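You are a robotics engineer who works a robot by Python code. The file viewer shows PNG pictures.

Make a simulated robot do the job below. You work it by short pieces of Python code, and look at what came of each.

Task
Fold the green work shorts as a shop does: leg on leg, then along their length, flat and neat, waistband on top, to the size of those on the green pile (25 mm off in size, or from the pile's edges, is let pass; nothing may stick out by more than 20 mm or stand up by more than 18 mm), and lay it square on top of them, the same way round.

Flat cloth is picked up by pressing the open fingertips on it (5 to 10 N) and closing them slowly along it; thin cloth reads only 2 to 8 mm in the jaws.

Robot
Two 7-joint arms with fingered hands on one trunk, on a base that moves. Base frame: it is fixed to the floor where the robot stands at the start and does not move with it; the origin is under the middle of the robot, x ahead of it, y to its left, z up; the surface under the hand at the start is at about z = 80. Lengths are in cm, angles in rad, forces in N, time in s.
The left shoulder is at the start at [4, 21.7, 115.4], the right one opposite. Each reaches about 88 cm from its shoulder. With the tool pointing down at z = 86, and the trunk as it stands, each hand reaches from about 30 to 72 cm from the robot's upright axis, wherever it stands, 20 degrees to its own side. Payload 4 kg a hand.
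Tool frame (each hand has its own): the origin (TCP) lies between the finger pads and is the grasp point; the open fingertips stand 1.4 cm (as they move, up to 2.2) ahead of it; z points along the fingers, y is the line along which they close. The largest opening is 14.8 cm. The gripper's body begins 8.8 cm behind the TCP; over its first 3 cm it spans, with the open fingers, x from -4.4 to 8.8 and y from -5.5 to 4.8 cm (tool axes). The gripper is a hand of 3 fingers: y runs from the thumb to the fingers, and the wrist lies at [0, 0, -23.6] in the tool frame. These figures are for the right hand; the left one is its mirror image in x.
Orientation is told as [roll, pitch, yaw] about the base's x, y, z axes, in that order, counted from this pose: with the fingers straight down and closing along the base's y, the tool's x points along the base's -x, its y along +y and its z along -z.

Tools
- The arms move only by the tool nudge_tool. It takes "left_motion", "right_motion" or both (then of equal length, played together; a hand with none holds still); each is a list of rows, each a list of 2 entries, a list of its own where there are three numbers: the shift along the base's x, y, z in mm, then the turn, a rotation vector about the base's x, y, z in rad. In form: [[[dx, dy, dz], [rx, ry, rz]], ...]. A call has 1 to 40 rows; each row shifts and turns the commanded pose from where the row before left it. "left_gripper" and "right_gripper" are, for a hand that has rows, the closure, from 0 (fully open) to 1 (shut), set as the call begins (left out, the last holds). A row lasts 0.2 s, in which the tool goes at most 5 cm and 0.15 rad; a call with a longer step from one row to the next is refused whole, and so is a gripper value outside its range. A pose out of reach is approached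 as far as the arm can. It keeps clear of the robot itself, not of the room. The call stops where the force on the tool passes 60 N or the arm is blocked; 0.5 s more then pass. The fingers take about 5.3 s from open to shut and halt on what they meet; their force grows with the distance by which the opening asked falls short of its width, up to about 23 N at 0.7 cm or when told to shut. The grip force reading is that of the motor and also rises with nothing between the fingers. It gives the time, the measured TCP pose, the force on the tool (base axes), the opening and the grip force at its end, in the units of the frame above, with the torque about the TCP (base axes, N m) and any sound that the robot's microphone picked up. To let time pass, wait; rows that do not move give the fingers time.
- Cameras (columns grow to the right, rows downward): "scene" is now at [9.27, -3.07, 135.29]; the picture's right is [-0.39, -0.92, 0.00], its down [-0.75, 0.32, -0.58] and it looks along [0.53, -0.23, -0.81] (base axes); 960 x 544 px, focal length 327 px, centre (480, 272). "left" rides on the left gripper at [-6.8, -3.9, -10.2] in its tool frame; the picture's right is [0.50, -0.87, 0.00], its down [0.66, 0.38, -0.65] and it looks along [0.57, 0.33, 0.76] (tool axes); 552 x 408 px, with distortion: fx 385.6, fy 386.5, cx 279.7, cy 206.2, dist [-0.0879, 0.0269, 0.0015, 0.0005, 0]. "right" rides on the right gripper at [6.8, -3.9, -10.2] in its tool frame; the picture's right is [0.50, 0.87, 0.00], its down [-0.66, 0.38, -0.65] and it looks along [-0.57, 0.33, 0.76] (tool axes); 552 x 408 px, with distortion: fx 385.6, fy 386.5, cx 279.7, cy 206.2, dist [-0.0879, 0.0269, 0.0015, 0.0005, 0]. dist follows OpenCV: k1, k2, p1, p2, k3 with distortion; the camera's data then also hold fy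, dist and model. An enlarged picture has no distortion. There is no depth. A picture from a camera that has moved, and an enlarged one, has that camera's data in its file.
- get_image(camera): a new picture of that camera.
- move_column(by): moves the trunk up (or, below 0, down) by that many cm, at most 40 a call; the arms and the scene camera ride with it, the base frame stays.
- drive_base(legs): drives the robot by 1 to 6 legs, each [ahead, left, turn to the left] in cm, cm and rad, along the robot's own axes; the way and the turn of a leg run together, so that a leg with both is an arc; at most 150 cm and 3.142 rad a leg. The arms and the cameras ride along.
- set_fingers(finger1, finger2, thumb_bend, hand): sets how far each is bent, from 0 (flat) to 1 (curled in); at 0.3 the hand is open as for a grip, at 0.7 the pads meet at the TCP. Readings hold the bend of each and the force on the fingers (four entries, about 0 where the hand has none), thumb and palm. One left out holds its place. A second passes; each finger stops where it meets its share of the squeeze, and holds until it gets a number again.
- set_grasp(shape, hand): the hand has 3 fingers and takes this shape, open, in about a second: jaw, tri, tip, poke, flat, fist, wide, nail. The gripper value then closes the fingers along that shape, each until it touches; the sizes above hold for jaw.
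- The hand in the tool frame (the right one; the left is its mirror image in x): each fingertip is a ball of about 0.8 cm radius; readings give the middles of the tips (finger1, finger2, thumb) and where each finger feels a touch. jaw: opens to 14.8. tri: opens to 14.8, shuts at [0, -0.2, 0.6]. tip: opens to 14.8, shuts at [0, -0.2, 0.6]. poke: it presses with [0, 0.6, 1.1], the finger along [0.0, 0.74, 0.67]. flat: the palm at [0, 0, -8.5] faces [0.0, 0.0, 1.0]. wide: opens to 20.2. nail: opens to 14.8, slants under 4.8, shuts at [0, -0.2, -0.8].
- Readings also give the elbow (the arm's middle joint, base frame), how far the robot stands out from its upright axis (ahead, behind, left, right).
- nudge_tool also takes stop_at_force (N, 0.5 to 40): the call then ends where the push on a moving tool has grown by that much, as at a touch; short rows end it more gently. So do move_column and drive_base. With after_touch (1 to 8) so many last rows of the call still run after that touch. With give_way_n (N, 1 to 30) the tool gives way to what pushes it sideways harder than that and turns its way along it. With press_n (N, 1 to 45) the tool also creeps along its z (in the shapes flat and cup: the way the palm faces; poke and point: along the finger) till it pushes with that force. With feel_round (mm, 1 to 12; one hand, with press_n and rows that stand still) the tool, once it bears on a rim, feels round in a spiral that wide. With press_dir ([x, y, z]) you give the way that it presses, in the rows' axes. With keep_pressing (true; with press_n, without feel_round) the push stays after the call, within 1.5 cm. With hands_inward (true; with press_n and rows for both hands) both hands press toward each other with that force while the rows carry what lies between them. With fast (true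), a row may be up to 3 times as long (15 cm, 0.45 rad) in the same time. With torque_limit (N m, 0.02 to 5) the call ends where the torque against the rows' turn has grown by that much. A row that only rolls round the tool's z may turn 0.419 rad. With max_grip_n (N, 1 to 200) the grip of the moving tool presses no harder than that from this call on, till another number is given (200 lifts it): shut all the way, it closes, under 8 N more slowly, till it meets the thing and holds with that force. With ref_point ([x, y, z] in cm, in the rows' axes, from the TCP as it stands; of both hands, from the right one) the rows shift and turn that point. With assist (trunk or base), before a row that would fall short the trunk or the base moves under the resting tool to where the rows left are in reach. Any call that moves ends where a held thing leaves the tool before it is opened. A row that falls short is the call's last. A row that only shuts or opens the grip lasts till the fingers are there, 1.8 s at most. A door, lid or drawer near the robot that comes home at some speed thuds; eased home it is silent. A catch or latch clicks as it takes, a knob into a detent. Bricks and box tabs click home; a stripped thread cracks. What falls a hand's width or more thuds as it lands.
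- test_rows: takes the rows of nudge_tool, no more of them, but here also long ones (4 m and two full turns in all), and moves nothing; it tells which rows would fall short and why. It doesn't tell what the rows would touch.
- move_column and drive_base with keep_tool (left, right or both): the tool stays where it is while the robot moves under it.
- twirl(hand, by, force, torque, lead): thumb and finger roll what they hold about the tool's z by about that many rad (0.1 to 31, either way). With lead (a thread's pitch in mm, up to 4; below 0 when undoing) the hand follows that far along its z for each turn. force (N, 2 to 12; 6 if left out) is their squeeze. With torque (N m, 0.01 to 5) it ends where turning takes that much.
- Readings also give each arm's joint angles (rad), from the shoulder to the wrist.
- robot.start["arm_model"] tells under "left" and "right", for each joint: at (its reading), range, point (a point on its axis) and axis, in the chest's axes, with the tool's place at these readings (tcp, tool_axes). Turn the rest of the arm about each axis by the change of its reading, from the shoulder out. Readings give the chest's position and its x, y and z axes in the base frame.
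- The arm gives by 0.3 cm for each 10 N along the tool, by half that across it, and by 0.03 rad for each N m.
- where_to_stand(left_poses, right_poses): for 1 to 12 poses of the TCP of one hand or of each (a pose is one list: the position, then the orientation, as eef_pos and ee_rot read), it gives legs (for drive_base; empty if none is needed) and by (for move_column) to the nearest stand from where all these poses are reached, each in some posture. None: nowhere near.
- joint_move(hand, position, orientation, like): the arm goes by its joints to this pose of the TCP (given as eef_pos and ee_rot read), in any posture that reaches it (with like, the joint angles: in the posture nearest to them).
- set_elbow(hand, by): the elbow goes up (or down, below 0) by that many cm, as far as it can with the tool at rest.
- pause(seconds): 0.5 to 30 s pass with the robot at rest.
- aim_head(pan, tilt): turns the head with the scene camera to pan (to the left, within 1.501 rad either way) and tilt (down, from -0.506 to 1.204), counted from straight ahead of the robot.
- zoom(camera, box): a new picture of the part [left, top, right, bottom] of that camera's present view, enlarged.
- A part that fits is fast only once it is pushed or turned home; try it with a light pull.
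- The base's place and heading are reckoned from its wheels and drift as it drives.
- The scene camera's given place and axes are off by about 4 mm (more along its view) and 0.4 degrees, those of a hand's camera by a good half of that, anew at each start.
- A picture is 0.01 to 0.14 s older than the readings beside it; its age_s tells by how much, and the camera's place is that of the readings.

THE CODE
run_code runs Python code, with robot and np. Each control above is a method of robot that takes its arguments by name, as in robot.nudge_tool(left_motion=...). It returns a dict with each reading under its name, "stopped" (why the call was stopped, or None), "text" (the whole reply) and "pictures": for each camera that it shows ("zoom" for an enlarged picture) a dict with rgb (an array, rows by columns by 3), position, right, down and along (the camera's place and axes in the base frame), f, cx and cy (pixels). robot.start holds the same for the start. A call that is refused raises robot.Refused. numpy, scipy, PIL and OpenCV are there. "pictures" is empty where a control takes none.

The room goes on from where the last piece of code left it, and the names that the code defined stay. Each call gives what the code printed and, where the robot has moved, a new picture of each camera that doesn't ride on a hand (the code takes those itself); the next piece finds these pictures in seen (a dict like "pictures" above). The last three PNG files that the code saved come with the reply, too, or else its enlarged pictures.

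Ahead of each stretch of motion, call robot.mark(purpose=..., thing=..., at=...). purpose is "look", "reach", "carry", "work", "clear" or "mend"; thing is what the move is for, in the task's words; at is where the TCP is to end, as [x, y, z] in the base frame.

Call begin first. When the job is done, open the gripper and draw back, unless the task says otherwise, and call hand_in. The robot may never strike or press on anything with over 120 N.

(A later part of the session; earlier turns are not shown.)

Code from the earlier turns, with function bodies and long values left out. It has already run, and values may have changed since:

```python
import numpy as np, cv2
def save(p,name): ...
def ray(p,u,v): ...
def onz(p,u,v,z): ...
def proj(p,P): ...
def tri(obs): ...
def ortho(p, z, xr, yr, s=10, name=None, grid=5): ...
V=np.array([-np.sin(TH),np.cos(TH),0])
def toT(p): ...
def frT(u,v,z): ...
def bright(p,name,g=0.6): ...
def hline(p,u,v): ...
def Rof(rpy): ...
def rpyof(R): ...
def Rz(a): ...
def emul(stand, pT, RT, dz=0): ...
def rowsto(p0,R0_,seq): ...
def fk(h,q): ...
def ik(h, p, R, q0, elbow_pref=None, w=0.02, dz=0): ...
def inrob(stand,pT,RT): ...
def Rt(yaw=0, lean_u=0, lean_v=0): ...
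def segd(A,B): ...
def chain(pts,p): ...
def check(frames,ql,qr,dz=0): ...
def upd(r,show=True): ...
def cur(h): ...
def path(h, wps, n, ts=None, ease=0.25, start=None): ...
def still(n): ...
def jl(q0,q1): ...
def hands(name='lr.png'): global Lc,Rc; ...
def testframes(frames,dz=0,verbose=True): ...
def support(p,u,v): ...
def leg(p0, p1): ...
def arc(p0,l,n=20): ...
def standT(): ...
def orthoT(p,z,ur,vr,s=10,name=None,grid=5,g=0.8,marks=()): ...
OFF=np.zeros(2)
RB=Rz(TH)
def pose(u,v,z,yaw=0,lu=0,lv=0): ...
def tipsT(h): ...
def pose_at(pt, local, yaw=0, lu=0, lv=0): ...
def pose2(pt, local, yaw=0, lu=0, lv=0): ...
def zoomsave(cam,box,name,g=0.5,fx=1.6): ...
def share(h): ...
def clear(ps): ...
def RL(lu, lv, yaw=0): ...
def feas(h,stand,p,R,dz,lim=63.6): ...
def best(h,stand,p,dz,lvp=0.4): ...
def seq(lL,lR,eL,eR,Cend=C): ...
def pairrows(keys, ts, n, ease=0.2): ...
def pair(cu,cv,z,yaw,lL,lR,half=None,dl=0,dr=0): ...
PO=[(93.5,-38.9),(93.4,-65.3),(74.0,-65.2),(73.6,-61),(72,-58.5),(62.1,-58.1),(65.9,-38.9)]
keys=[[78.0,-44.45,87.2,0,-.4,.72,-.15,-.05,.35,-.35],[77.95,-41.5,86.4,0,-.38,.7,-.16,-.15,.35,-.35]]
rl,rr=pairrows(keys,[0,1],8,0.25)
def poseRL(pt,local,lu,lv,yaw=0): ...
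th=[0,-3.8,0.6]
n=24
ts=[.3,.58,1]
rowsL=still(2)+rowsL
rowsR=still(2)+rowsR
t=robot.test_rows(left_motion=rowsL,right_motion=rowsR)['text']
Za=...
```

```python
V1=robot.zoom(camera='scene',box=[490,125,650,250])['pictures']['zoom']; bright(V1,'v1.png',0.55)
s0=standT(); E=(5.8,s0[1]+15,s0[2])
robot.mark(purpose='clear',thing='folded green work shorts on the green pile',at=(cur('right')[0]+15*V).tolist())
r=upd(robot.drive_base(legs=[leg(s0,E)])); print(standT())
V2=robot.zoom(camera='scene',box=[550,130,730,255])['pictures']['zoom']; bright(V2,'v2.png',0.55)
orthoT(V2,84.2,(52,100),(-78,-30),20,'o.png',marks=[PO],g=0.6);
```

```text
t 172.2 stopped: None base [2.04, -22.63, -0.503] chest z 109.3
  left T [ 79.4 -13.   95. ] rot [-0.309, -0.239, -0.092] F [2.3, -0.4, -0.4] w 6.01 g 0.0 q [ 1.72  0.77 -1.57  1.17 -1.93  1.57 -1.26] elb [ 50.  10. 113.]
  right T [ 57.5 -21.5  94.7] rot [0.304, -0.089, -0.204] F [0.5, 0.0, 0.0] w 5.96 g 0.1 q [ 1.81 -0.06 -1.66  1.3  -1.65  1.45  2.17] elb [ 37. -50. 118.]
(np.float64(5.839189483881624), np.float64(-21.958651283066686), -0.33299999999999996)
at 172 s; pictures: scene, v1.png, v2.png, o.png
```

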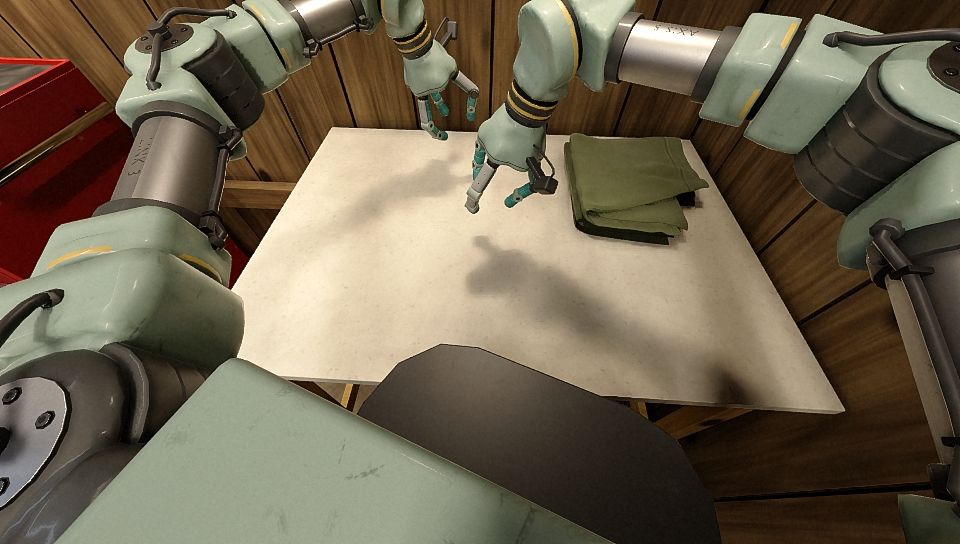

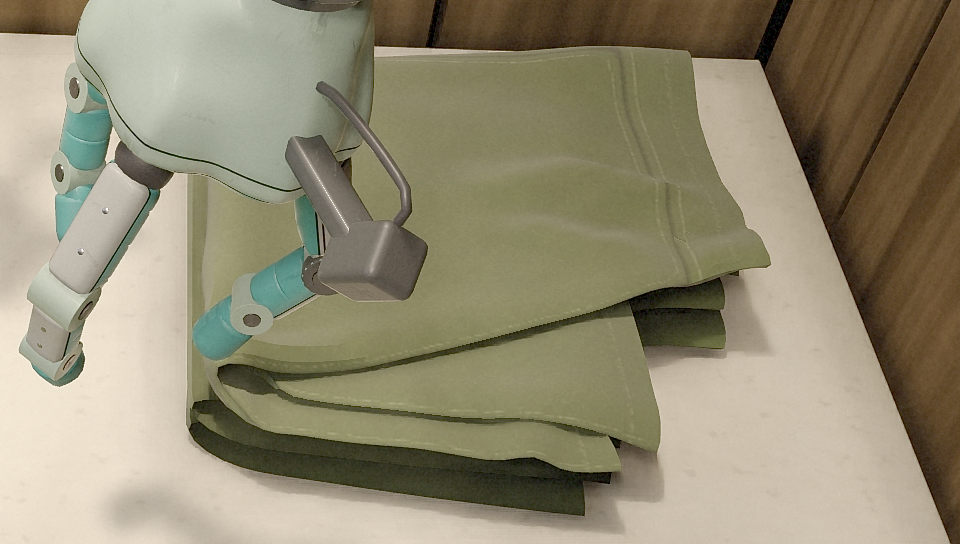

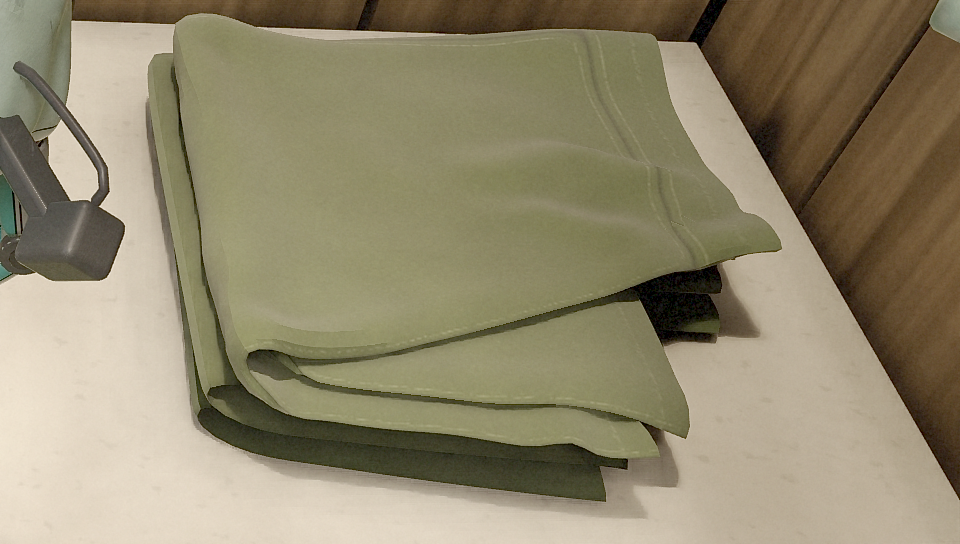

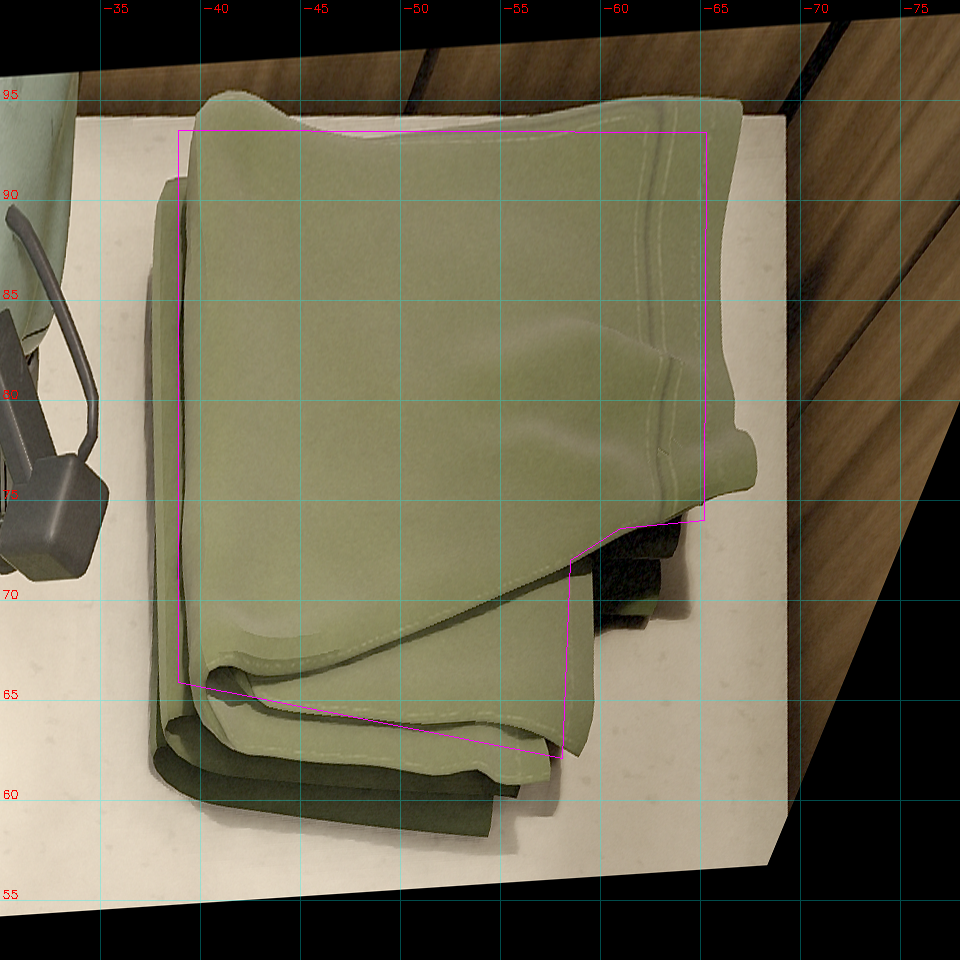

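```python
pts={'band near tip':((769,266),(781,249)),'band near hump':((752,231),(750,214)),'band far':((690,53),(656,37)),'hem upper':((657,451),(686,437)),'hem lower':((620,470),(658,456)),'pile hem3':((585,515),(606,501)),'pile hem2':((611,483),(627,468)),'pile NL':((195,403),(212,388)),'fold near':((228,365),(258,350)),'seam bump':((665,182),(657,168)),'seam edge':((693,282),(697,267)),'seam far':((626,48),(590,31)),'table':((760,60),(697,42)),'pile wN':((724,306),(720,291)),'pile w2':((725,347),(719,332))}
for k,(a_,b_) in pts.items():
    X,e=tri([(V1,*a_),(V2,*b_)]); print(k,toT(X).round(1),e)
def onu(p,uu,vv,u_):
    o,d=ray(p,uu,vv); o=toT(o);d=toT(d); return (o+d*(u_-o[0])/d[0]).round(1)
for u_ in (92,93):
    print(u_,'hump',onu(V2,207,14,u_),'crease mid',onu(V2,350,39,u_),'band',onu(V2,590,30,u_),'pile FL',onu(V2,160,54,u_))
# dense heights by plane sweep
zs=np.arange(82,89,0.2); cost=[]
for z in zs:
    A1=orthoT(V1,z,(58,97),(-70,-37),10,None,0).astype(np.float32).mean(2); A2=orthoT(V2,z,(58,97),(-70,-37),10,None,0).astype(np.float32).mean(2)
    hp=lambda a:cv2.GaussianBlur(a,(0,0),1)-cv2.GaussianBlur(a,(0,0),6)
    a1,a2=hp(A1),hp(A2); g=lambda a:cv2.GaussianBlur(a,(0,0),9)
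    cost.append(g(a1*a2)/np.sqrt(g(a1*a1)*g(a2*a2)+1e-4))
cost=np.array(cost); Hh=zs[cost.argmax(0)]; cf=cost.max(0)
np.set_printoptions(linewidth=200)
print('v:  ',np.arange(-40,-68,-2))
for u_ in range(94,60,-2): print(u_,' '.join(('%4.1f'%Hh[(97-u_)*10,(-37-v_)*10] if cf[(97-u_)*10,(-37-v_)*10]>0.6 else '  . ') for v_ in range(-40,-68,-2)))
zoomsave('scene',[555,122,635,172],'a.png',0.5,1); zoomsave('scene',[655,150,725,215],'b.png',0.45,1);
```

```text
band near tip [ 74.1 -66.5  85.4] [0.03, 0.03]
band near hump [ 78.1 -66.9  84.4] [0.02, 0.02]
band far [ 93.  -66.2  85.2] [0.03, 0.03]
hem upper [ 63.9 -60.3  82.6] [0.01, 0.01]
hem lower [ 61.9 -58.   83.4] [0.01, 0.01]
pile hem3 [ 62.4 -57.6  79.7] [0.01, 0.01]
pile hem2 [ 64.5 -59.1  79.8] [0.01, 0.01]
pile NL [ 65.7 -39.1  82.5] [0.0, 0.0]
fold near [ 65.3 -40.4  85.4] [0.0, 0.0]
seam bump [ 80.8 -62.8  85.1] [0.06, 0.06]
seam edge [ 74.6 -63.4  83.8] [0.02, 0.02]
seam far [ 93.6 -62.8  85. ] [0.01, 0.01]
table [102.4 -74.2  79.5] [0.01, 0.01]
pile wN [ 75.3 -65.8  81.8] [0.02, 0.02]
pile w2 [ 74.  -66.1  80.3] [0.02, 0.02]
92 hump [ 92.  -40.9  86.1] crease mid [ 92.  -49.2  84.9] band [ 92. -62.  86.] pile FL [ 92.  -38.8  83.6]
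93 hump [ 93.  -41.2  85.6] crease mid [ 93.  -49.5  84.4] band [ 93.  -62.5  85.4] pile FL [ 93.  -39.1  83. ]
v:   [-40 -42 -44 -46 -48 -50 -52 -54 -56 -58 -60 -62 -64 -66]
94   .    .    .    .    .  84.6 83.4 83.4 83.0 84.8 84.8 84.8 84.6 84.8
92   .    .    .    .    .  85.4 84.2 84.2 86.0 85.4 85.2 85.0 84.8 84.6
90   .    .    .    .    .  86.0 85.4 85.6 86.8 86.0 87.0 84.4 84.2 84.2
88   .    .    .    .  88.6 86.8 86.4 88.4 87.0 87.0 88.2 84.0 84.0 84.0
86   .    .    .    .    .  88.0 87.6 88.8 87.8 83.2 83.4 84.0 84.0 83.8
84   .    .    .    .    .  88.8 88.8 84.0 84.0 84.4 84.0 84.0 84.0 83.8
82   .    .    .    .    .    .    .  84.6 85.2 85.2 84.6 84.4 84.2 83.8
80   .    .    .    .    .    .  86.6 86.0 86.0 83.8 83.4 84.4 84.2 84.0
78 84.2   .    .    .    .    .  87.4 87.2 84.6 84.6 84.2 84.2 84.2 84.4
76 84.4   .    .    .    .    .  88.6 86.0 85.4 85.2 84.6 84.2 82.8 85.2
74 84.4   .    .    .    .    .    .  87.2 83.6 84.4 84.6 84.2 83.6 85.6
72 84.4   .    .    .    .    .  83.6 84.2 84.4 84.4 85.0 83.2 82.0   . 
70   .    .  82.6 83.2 83.6 84.0 84.2 84.2 84.2 83.6 83.2 83.0 82.0 82.0
68   .  83.6 83.8 84.4 84.2 84.0 84.2 84.2 84.2 83.4 83.2 83.0 82.6 83.0
66 85.0 83.4 83.4 82.8 82.4 83.0 82.6 83.8 83.4 83.4 83.4 83.4   .    . 
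64   .  83.2 83.0 82.6 82.2 83.0 82.8 83.8 83.6 83.4 83.4 83.2   .    . 
62   .  84.0 83.6 83.6 83.6 83.2 83.4 83.6 83.4   .    .    .    .    .
at 172 s; pictures: a.png, b.png
```

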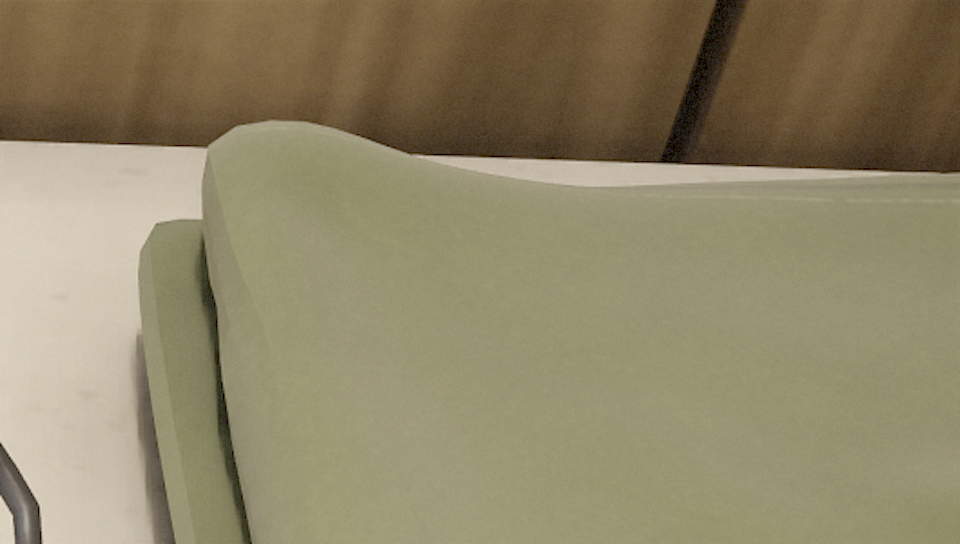

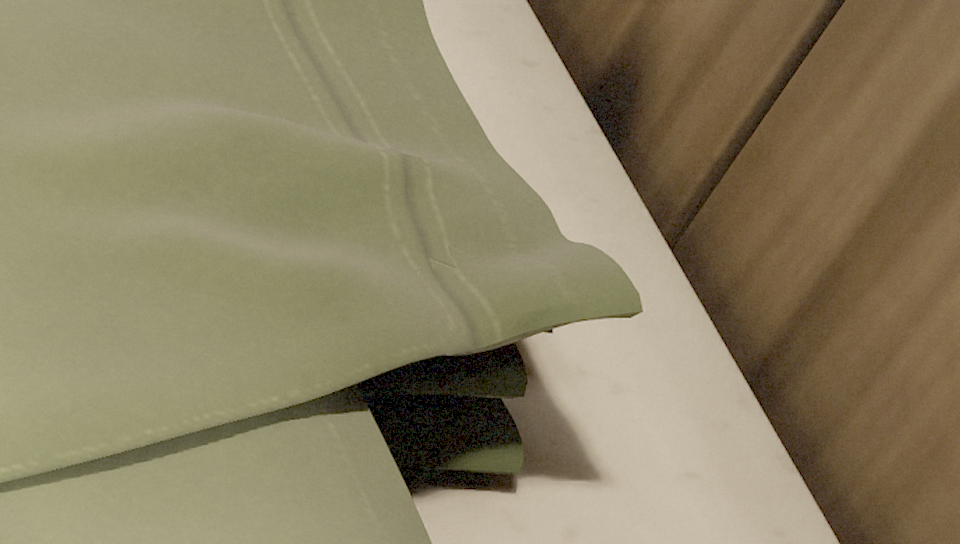

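```python
s0=standT(); F_=(6.2,-35.5,s0[2])
locL=[0.9,0.55,0.6]; locR=[0,0,0.6]
kL=(-.58,.35); kR=(-.16,-.12)
def TT(pt,loc,k): R=RL(*k); return np.array(pt,float)-R@np.array(loc),R
fr=[('h',F_,*TT([90.8,-41.2,88.5],locL,kL),*TT([66.2,-41.6,88.5],locR,kR)),('p',F_,*TT([90.8,-41.2,84],locL,kL),*TT([66.2,-41.6,84],locR,kR))]
tx=testframes(fr)
if 'every row' in tx:
    robot.mark(purpose='work',thing='folded green work shorts, pat the fold flat',at=pose(66.2,-41.6,85)[0].tolist())
    r=upd(robot.drive_base(legs=[leg(s0,F_)]),False); print(standT())
    n=12
    rowsL=path('left',[poseRL([90.8,-41.2,89],locL,*kL)],n); rowsR=path('right',[poseRL([66.2,-41.6,89],locR,*kR)],n)
    t=robot.test_rows(left_motion=rowsL,right_motion=rowsR)['text']; print(t)
    if 'every row' in t:
        r=upd(robot.nudge_tool(left_motion=rowsL,right_motion=rowsR,left_gripper=0.93,right_gripper=0.93))
        hands()
        orthoT(Lc,85.3,(80,100),(-52,-32),30,'b.png',grid=2,g=0.6,marks=[[tuple(x[:2])] for x in tipsT('left')])
        orthoT(Rc,85.3,(58,78),(-52,-32),30,'c.png',grid=2,g=0.6,marks=[[tuple(x[:2])] for x in tipsT('right')])
        print(tipsT('left').round(1),tipsT('right').round(1))
```

```text
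every row is in reach
(np.float64(5.998557026567531), np.float64(-35.83167193418439), -0.32899999999999996)
every row is in reach
left fingertips at the last pose, as now bent (base frame): [[86.3, -54.4, 90.6], [80.7, -54.7, 87.2], [82.6, -59.9, 90.9]]
right fingertips at the last pose, as now bent (base frame): [[55.3, -49.7, 88.7], [61.7, -50.9, 89.7], [57.6, -55.8, 88.5]]
t 177.8 stopped: None base [-0.16, -36.32, -0.499] chest z 109.3
  left T [ 91.2 -41.3  90.1] rot [-0.412, -0.541, 0.052] F [3.3, 0.3, -0.2] w 1.01 g 0.0 q [ 1.54  0.3  -1.48  0.58 -2.05  1.09 -1.11] elb [ 53. -21. 109.]
  right T [ 66.1 -41.6  89.6] rot [0.122, -0.161, -0.185] F [-0.1, -0.7, 0.5] w 0.97 g 0.1 q [ 1.76 -0.17 -1.82  0.91 -1.7   1.5   1.86] elb [ 39. -60. 115.]
[[ 92.5 -40.6  89.9]
 [ 90.7 -41.1  88.8]
 [ 91.6 -42.8  90.1]] [[ 65.1 -40.9  88.9]
 [ 67.3 -41.   89.3]
 [ 66.2 -42.9  88.9]]
at 178 s; pictures: scene, lr.png, b.png, c.png
```

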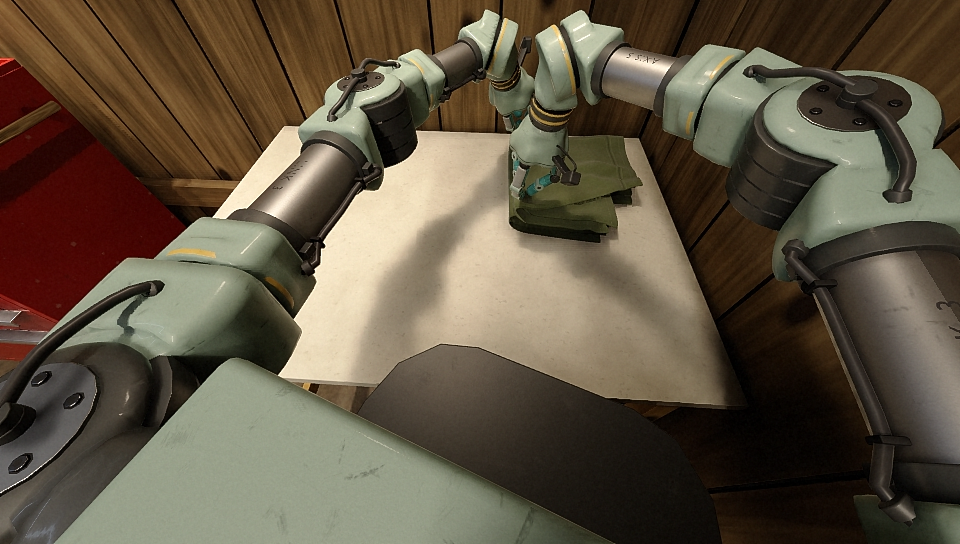

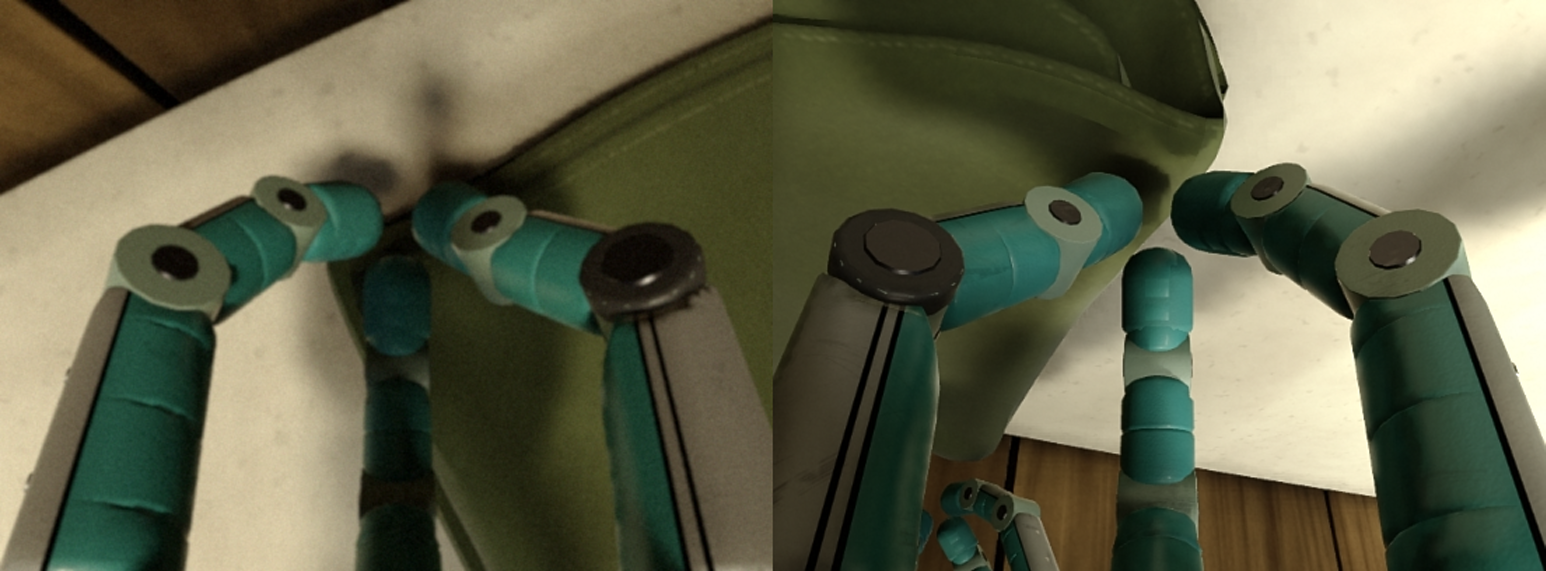

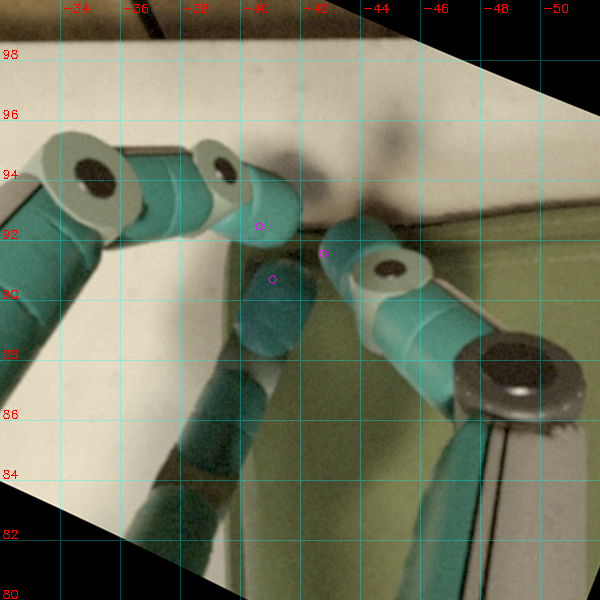

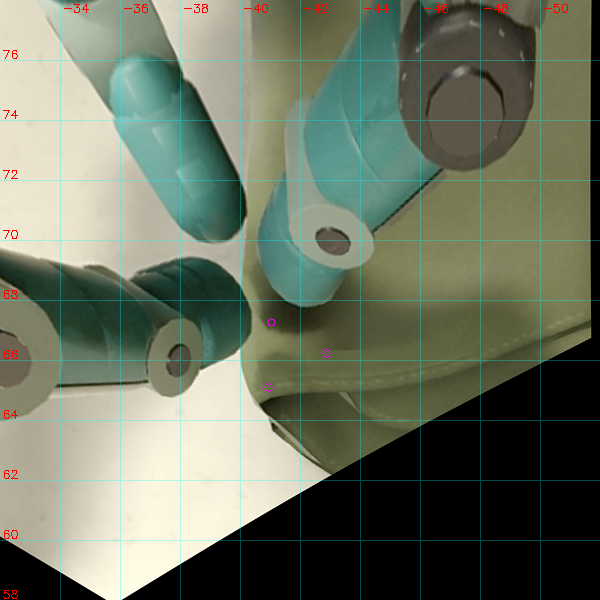

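```python
print('hump before',onu(Rc,980/1.4-552,459/1.4,90.5))
Zh=zoomsave('right',[90,270,210,359],'a.png',0.6,1)
n=7
rowsL=path('left',[poseRL([90.2,-41.9,87],locL,*kL),poseRL([90.2,-41.9,85.4],locL,*kL)],n); rowsR=path('right',[poseRL([66.6,-42.3,87],locR,*kR),poseRL([66.6,-42.3,85.4],locR,*kR)],n)
r=upd(robot.nudge_tool(left_motion=rowsL,right_motion=rowsR),False)
r=upd(robot.nudge_tool(left_motion=still(12),right_motion=still(12),press_n=12,press_dir=[0,0,-1])); print(tipsT('left').round(1),tipsT('right').round(1))
hands('b.png')
rowsL=path('left',[poseRL([90.2,-41.9,89.5],locL,*kL)],7); rowsR=path('right',[poseRL([66.6,-42.3,89.5],locR,*kR)],7)
r=upd(robot.nudge_tool(left_motion=rowsL,right_motion=rowsR))
hands()
```

```text
hump before [ 90.5 -40.4  86.3]
t 183.0 stopped: None base [-0.15, -36.32, -0.499] chest z 109.31
  left T [ 90.4 -42.1  85.6] rot [-0.415, -0.543, 0.054] F [3.7, 0.1, 13.4] w 1.01 g 0.1 q [ 1.47  0.28 -1.48  0.58 -2.06  1.   -1.06] elb [ 53. -21. 106.]
  right T [ 66.5 -42.4  85.3] rot [0.119, -0.168, -0.194] F [1.3, 0.8, 14.1] w 0.94 g 0.1 q [ 1.67 -0.17 -1.85  0.88 -1.73  1.43  1.87] elb [ 39. -60. 112.]
[[ 91.7 -41.4  85.5]
 [ 90.  -42.   84.6]
 [ 90.8 -43.5  85.6]] [[ 65.4 -41.7  84.6]
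 [ 67.7 -41.8  85. ]
 [ 66.6 -43.6  84.6]]
t 185.6 stopped: None base [-0.16, -36.32, -0.499] chest z 109.3
  left T [ 90.8 -42.   89.7] rot [-0.412, -0.539, 0.052] F [3.2, -0.4, -0.6] w 1.01 g 0.0 q [ 1.54  0.3  -1.5   0.61 -2.05  1.08 -1.07] elb [ 53. -21. 109.]
  right T [ 66.5 -42.3  89.4] rot [0.12, -0.147, -0.187] F [-0.3, 0.2, -0.5] w 1.12 g 0.0 q [ 1.75 -0.18 -1.83  0.86 -1.69  1.52  1.81] elb [ 39. -60. 115.]
at 186 s; pictures: scene, a.png, b.png, lr.png
```

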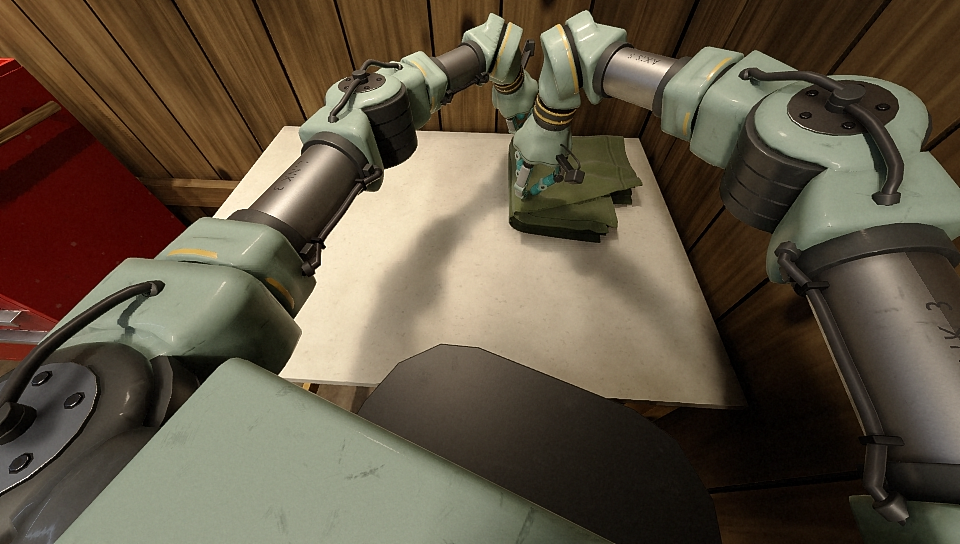

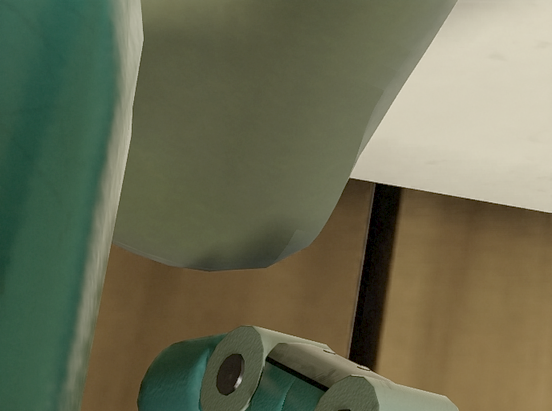

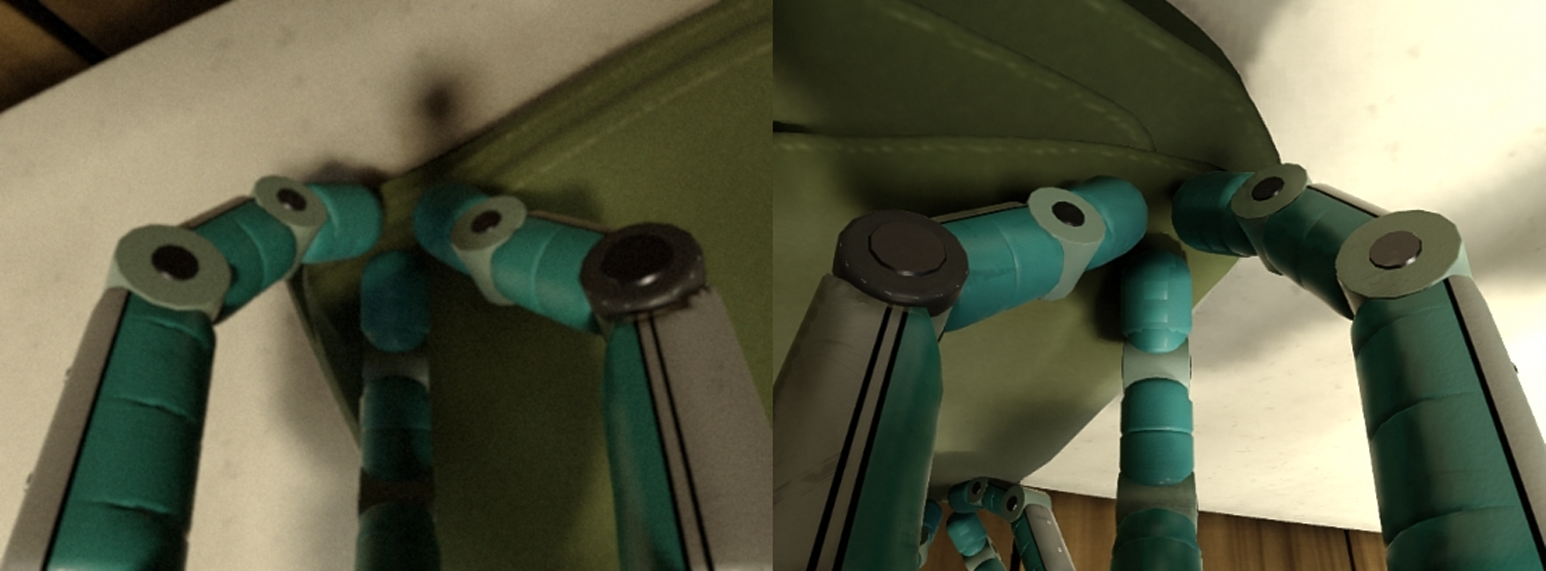

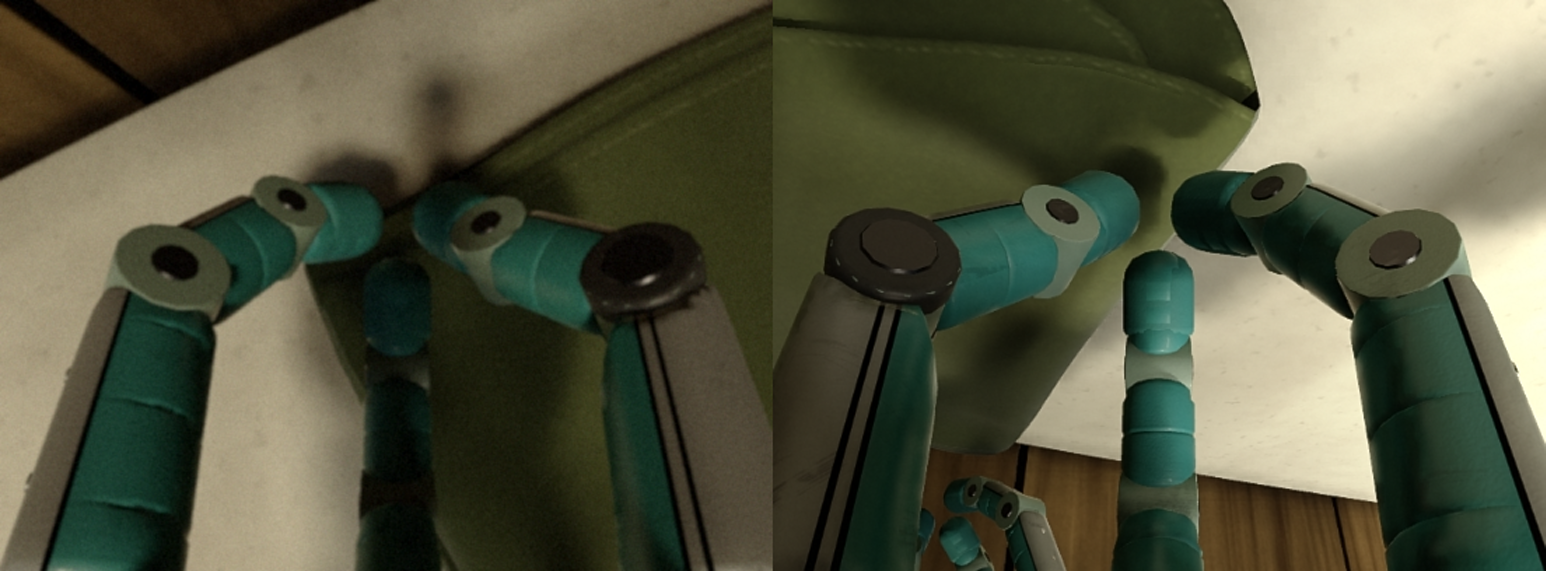

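```python
print('hump after',onu(Rc,985/1.4-552,454/1.4,90.5))
Zh2=zoomsave('right',[90,270,210,359],'a.png',0.6,1)
Za=zoomsave('scene',[495,170,655,250],'b.png',0.55,1.3)
print('before',onu(Zh,215,270,90.5),onu(Zh,270,267,90.5))
```

```text
hump after [ 90.5 -40.9  85.5]
before [ 90.5 -41.3  86.6] [ 90.5 -40.4  86.4]
at 186 s; pictures: a.png, b.png
```

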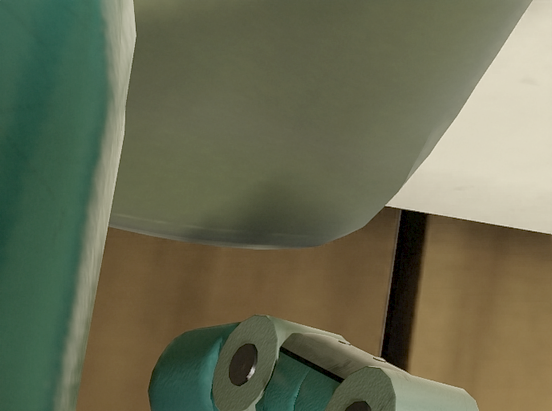

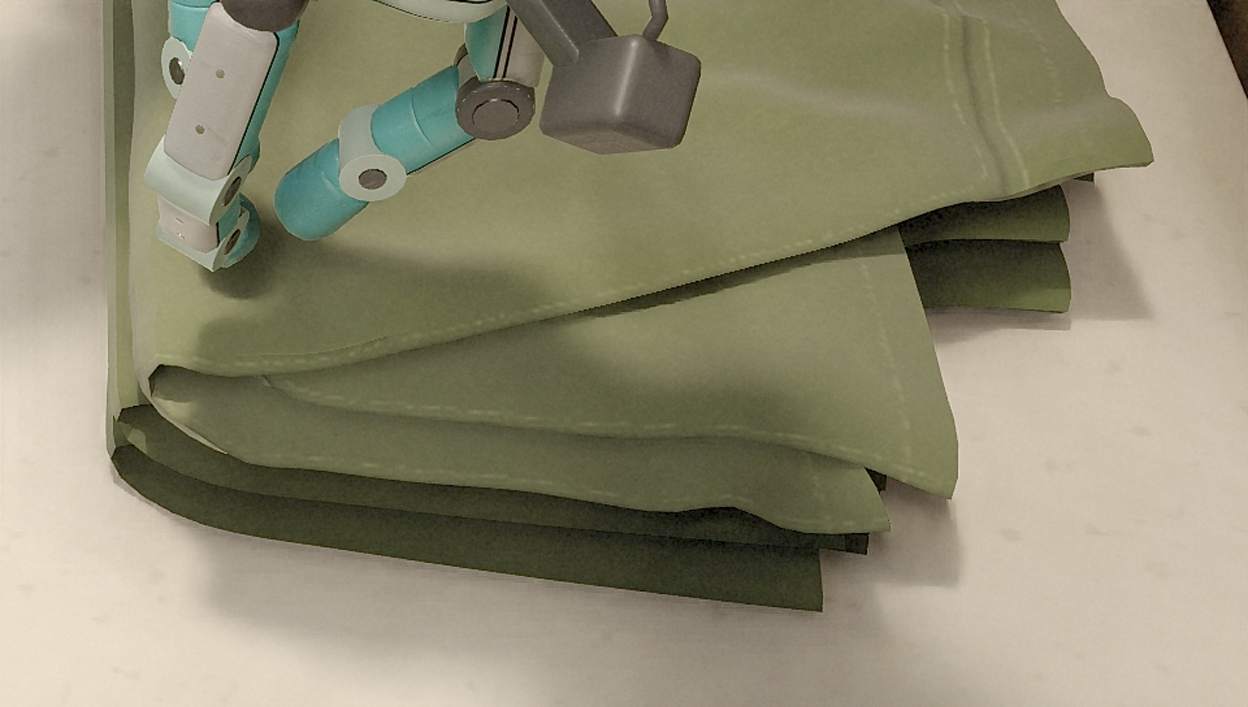

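```python
locN=[1.05,0.6,0.6]; kB=(-.40,.35)
s0=standT()
wp=[([69.5,-53,90.3],(-.24,.1)),([74.6,-64.6,89],kB)]
for pt,k in wp+[([74.6,-64.6,84.2],kB)]: print(feas('right',s0,*TT(pt,locN,k),-6,64.3))
n=14
rowsR=path('right',[poseRL(pt,locN,*k) for pt,k in wp],n)
rowsL=path('left',[poseRL([87,-38,93],[0,0,0],-.45,.3),poseRL([76,-26,98],[0,0,0],-.2,.15)],n)
t=robot.test_rows(left_motion=rowsL+still(2),right_motion=rowsR+[[[0,0,-25],[0,0,0]]]*2)['text']; print(t)
if 'every row' in t:
    robot.mark(purpose='work',thing='folded green work shorts, pat the waistband corner flat',at=poseRL([74.6,-64.6,84.3],locN,*kB)[0].tolist())
    r=upd(robot.nudge_tool(left_motion=rowsL,right_motion=rowsR))
    hands()
    orthoT(Rc,85.0,(66,86),(-74,-54),30,'c.png',grid=2,g=0.6,marks=[[tuple(x[:2])] for x in tipsT('right')]); print(tipsT('right').round(1))
```

```text
[ 39.00562078 -61.79459847 112.25742259]
[ 38.90170387 -63.38637059 110.0393105 ]
[ 38.88289717 -63.14652975 107.15553676]
every row is in reach
left fingertips at the last pose, as now bent (base frame): [[71.8, -38.1, 97.5], [69.6, -37.8, 96.9], [70.4, -39.9, 97.6]]
right fingertips at the last pose, as now bent (base frame): [[62.5, -76.2, 84.0], [64.6, -76.2, 84.7], [63.2, -78.1, 85.1]]
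t 189.6 stopped: None base [-0.16, -36.32, -0.499] chest z 109.3
  left T [ 76.  -26.   97.9] rot [-0.155, -0.195, -0.141] F [2.0, -0.4, -0.8] w 0.99 g 0.2 q [ 1.87  0.76 -1.71  1.28 -1.97  1.74 -1.24] elb [ 50.  -4. 117.]
  right T [ 75.3 -64.7  90. ] rot [-0.372, -0.377, -0.03] F [0.3, 0.9, 0.3] w 1.12 g 0.0 q [ 1.74 -0.08 -2.07  0.67 -1.93  1.35  1.6 ] elb [ 39. -64. 114.]
[[ 74.5 -64.5  88.9]
 [ 76.5 -64.1  89.7]
 [ 75.6 -66.3  90. ]]
at 190 s; pictures: scene, lr.png, c.png
```

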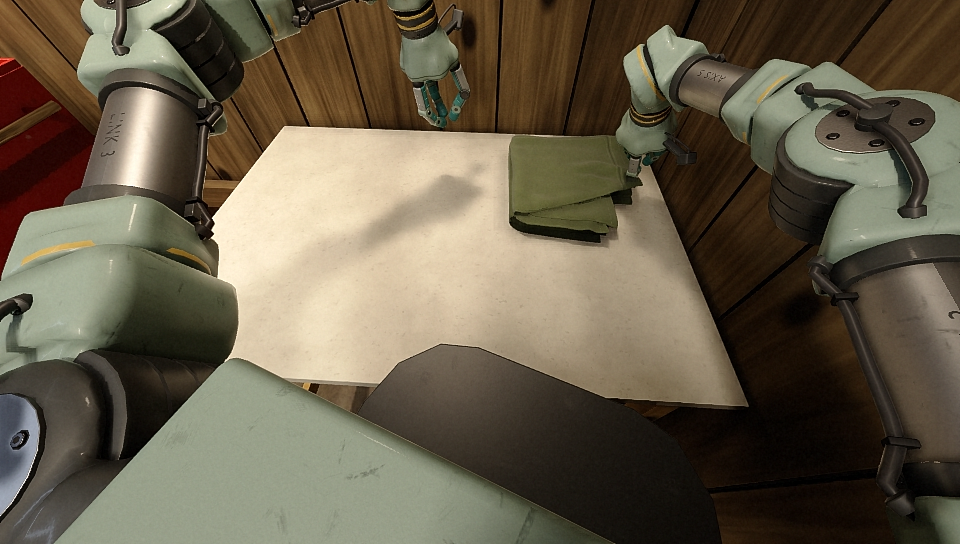

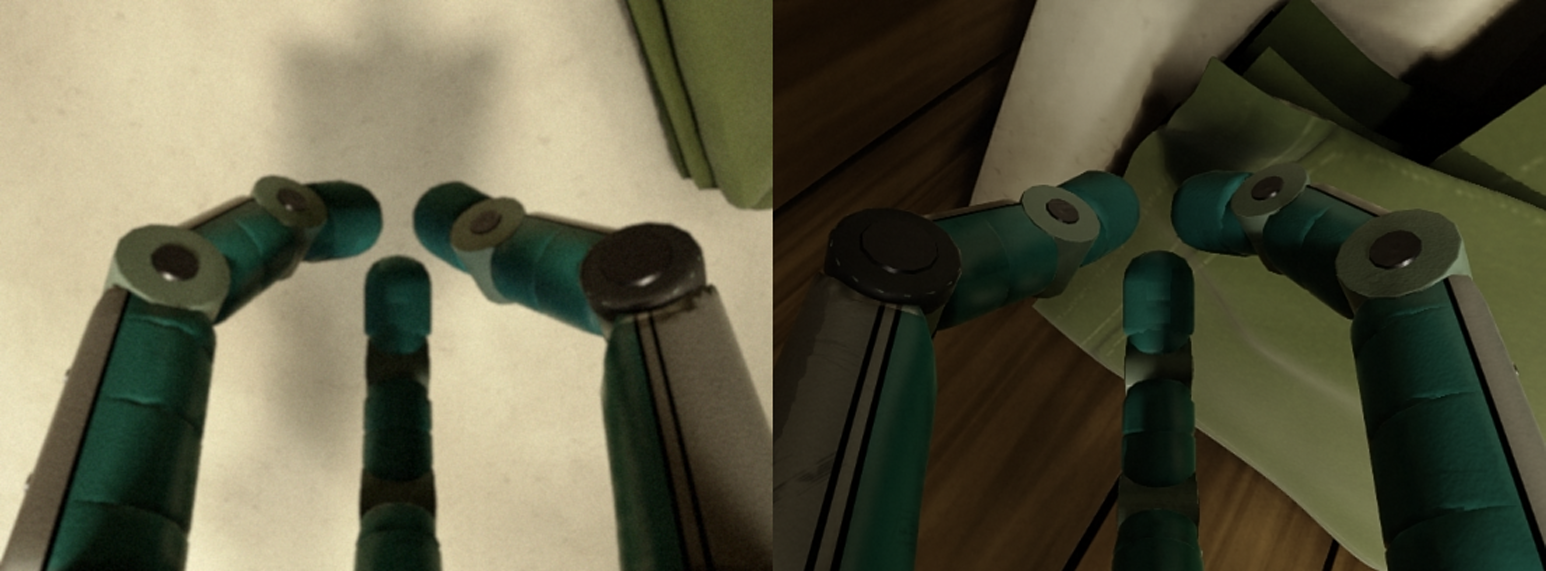

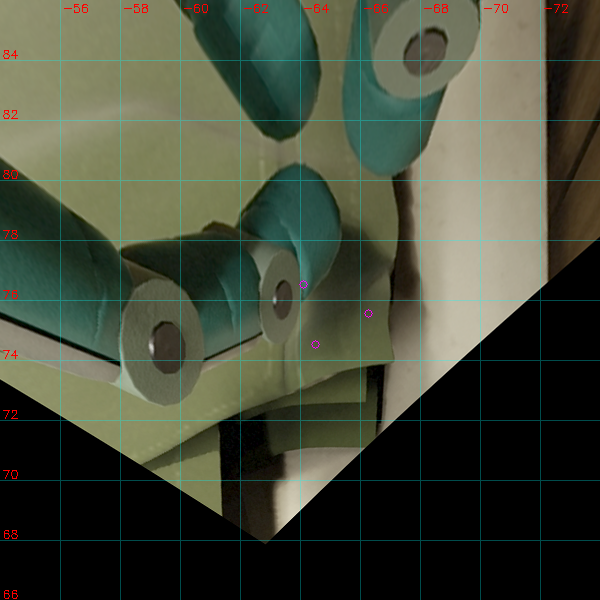

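```python
r=upd(robot.nudge_tool(right_motion=path('right',[poseRL([75,-65.2,87],locN,*kB),poseRL([75,-65.2,85],locN,*kB)],7)),False)
r=upd(robot.nudge_tool(right_motion=still(11),press_n=10,press_dir=[0,0,-1])); print(tipsT('right').round(1))
robot.mark(purpose='clear',thing='folded green work shorts on the green pile',at=poseRL([72,-55,97],locN,-.3,.15)[0].tolist())
r=upd(robot.nudge_tool(right_motion=path('right',[poseRL([75,-65.2,89],locN,*kB),poseRL([74.5,-63,94],locN,-.38,.33)],10)))
hands(); V3=zoomsave('scene',[500,125,660,250],'a.png',0.55,1.2)
```

```text
t 194.3 stopped: None base [-0.16, -36.32, -0.499] chest z 109.31
  left T [ 75.9 -26.   98. ] rot [-0.155, -0.197, -0.141] F [1.6, -0.3, -0.8] w 0.99 g 0.1 q [ 1.86  0.76 -1.71  1.27 -1.97  1.74 -1.25] elb [ 50.  -4. 117.]
  right T [ 75.7 -65.5  85.1] rot [-0.386, -0.379, -0.024] F [-1.6, 0.9, 12.0] w 1.03 g 0.0 q [ 1.64 -0.11 -2.08  0.58 -1.95  1.28  1.61] elb [ 39. -63. 110.]
[[ 75.1 -65.3  84.2]
 [ 77.  -64.8  84.8]
 [ 76.  -67.   85.1]]
t 197.7 stopped: None base [-0.16, -36.32, -0.499] chest z 109.3
  left T [ 76.  -26.   97.9] rot [-0.155, -0.197, -0.141] F [1.5, -0.7, -0.2] w 0.99 g 0.0 q [ 1.87  0.76 -1.71  1.28 -1.97  1.74 -1.24] elb [ 50.  -4. 117.]
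  right T [ 75.3 -63.4  94.4] rot [-0.353, -0.353, -0.037] F [0.1, 0.2, 0.3] w 1.1 g 0.0 q [ 1.79 -0.13 -2.05  0.57 -1.88  1.46  1.46] elb [ 39. -62. 116.]
at 198 s; pictures: scene, lr.png, a.png
```

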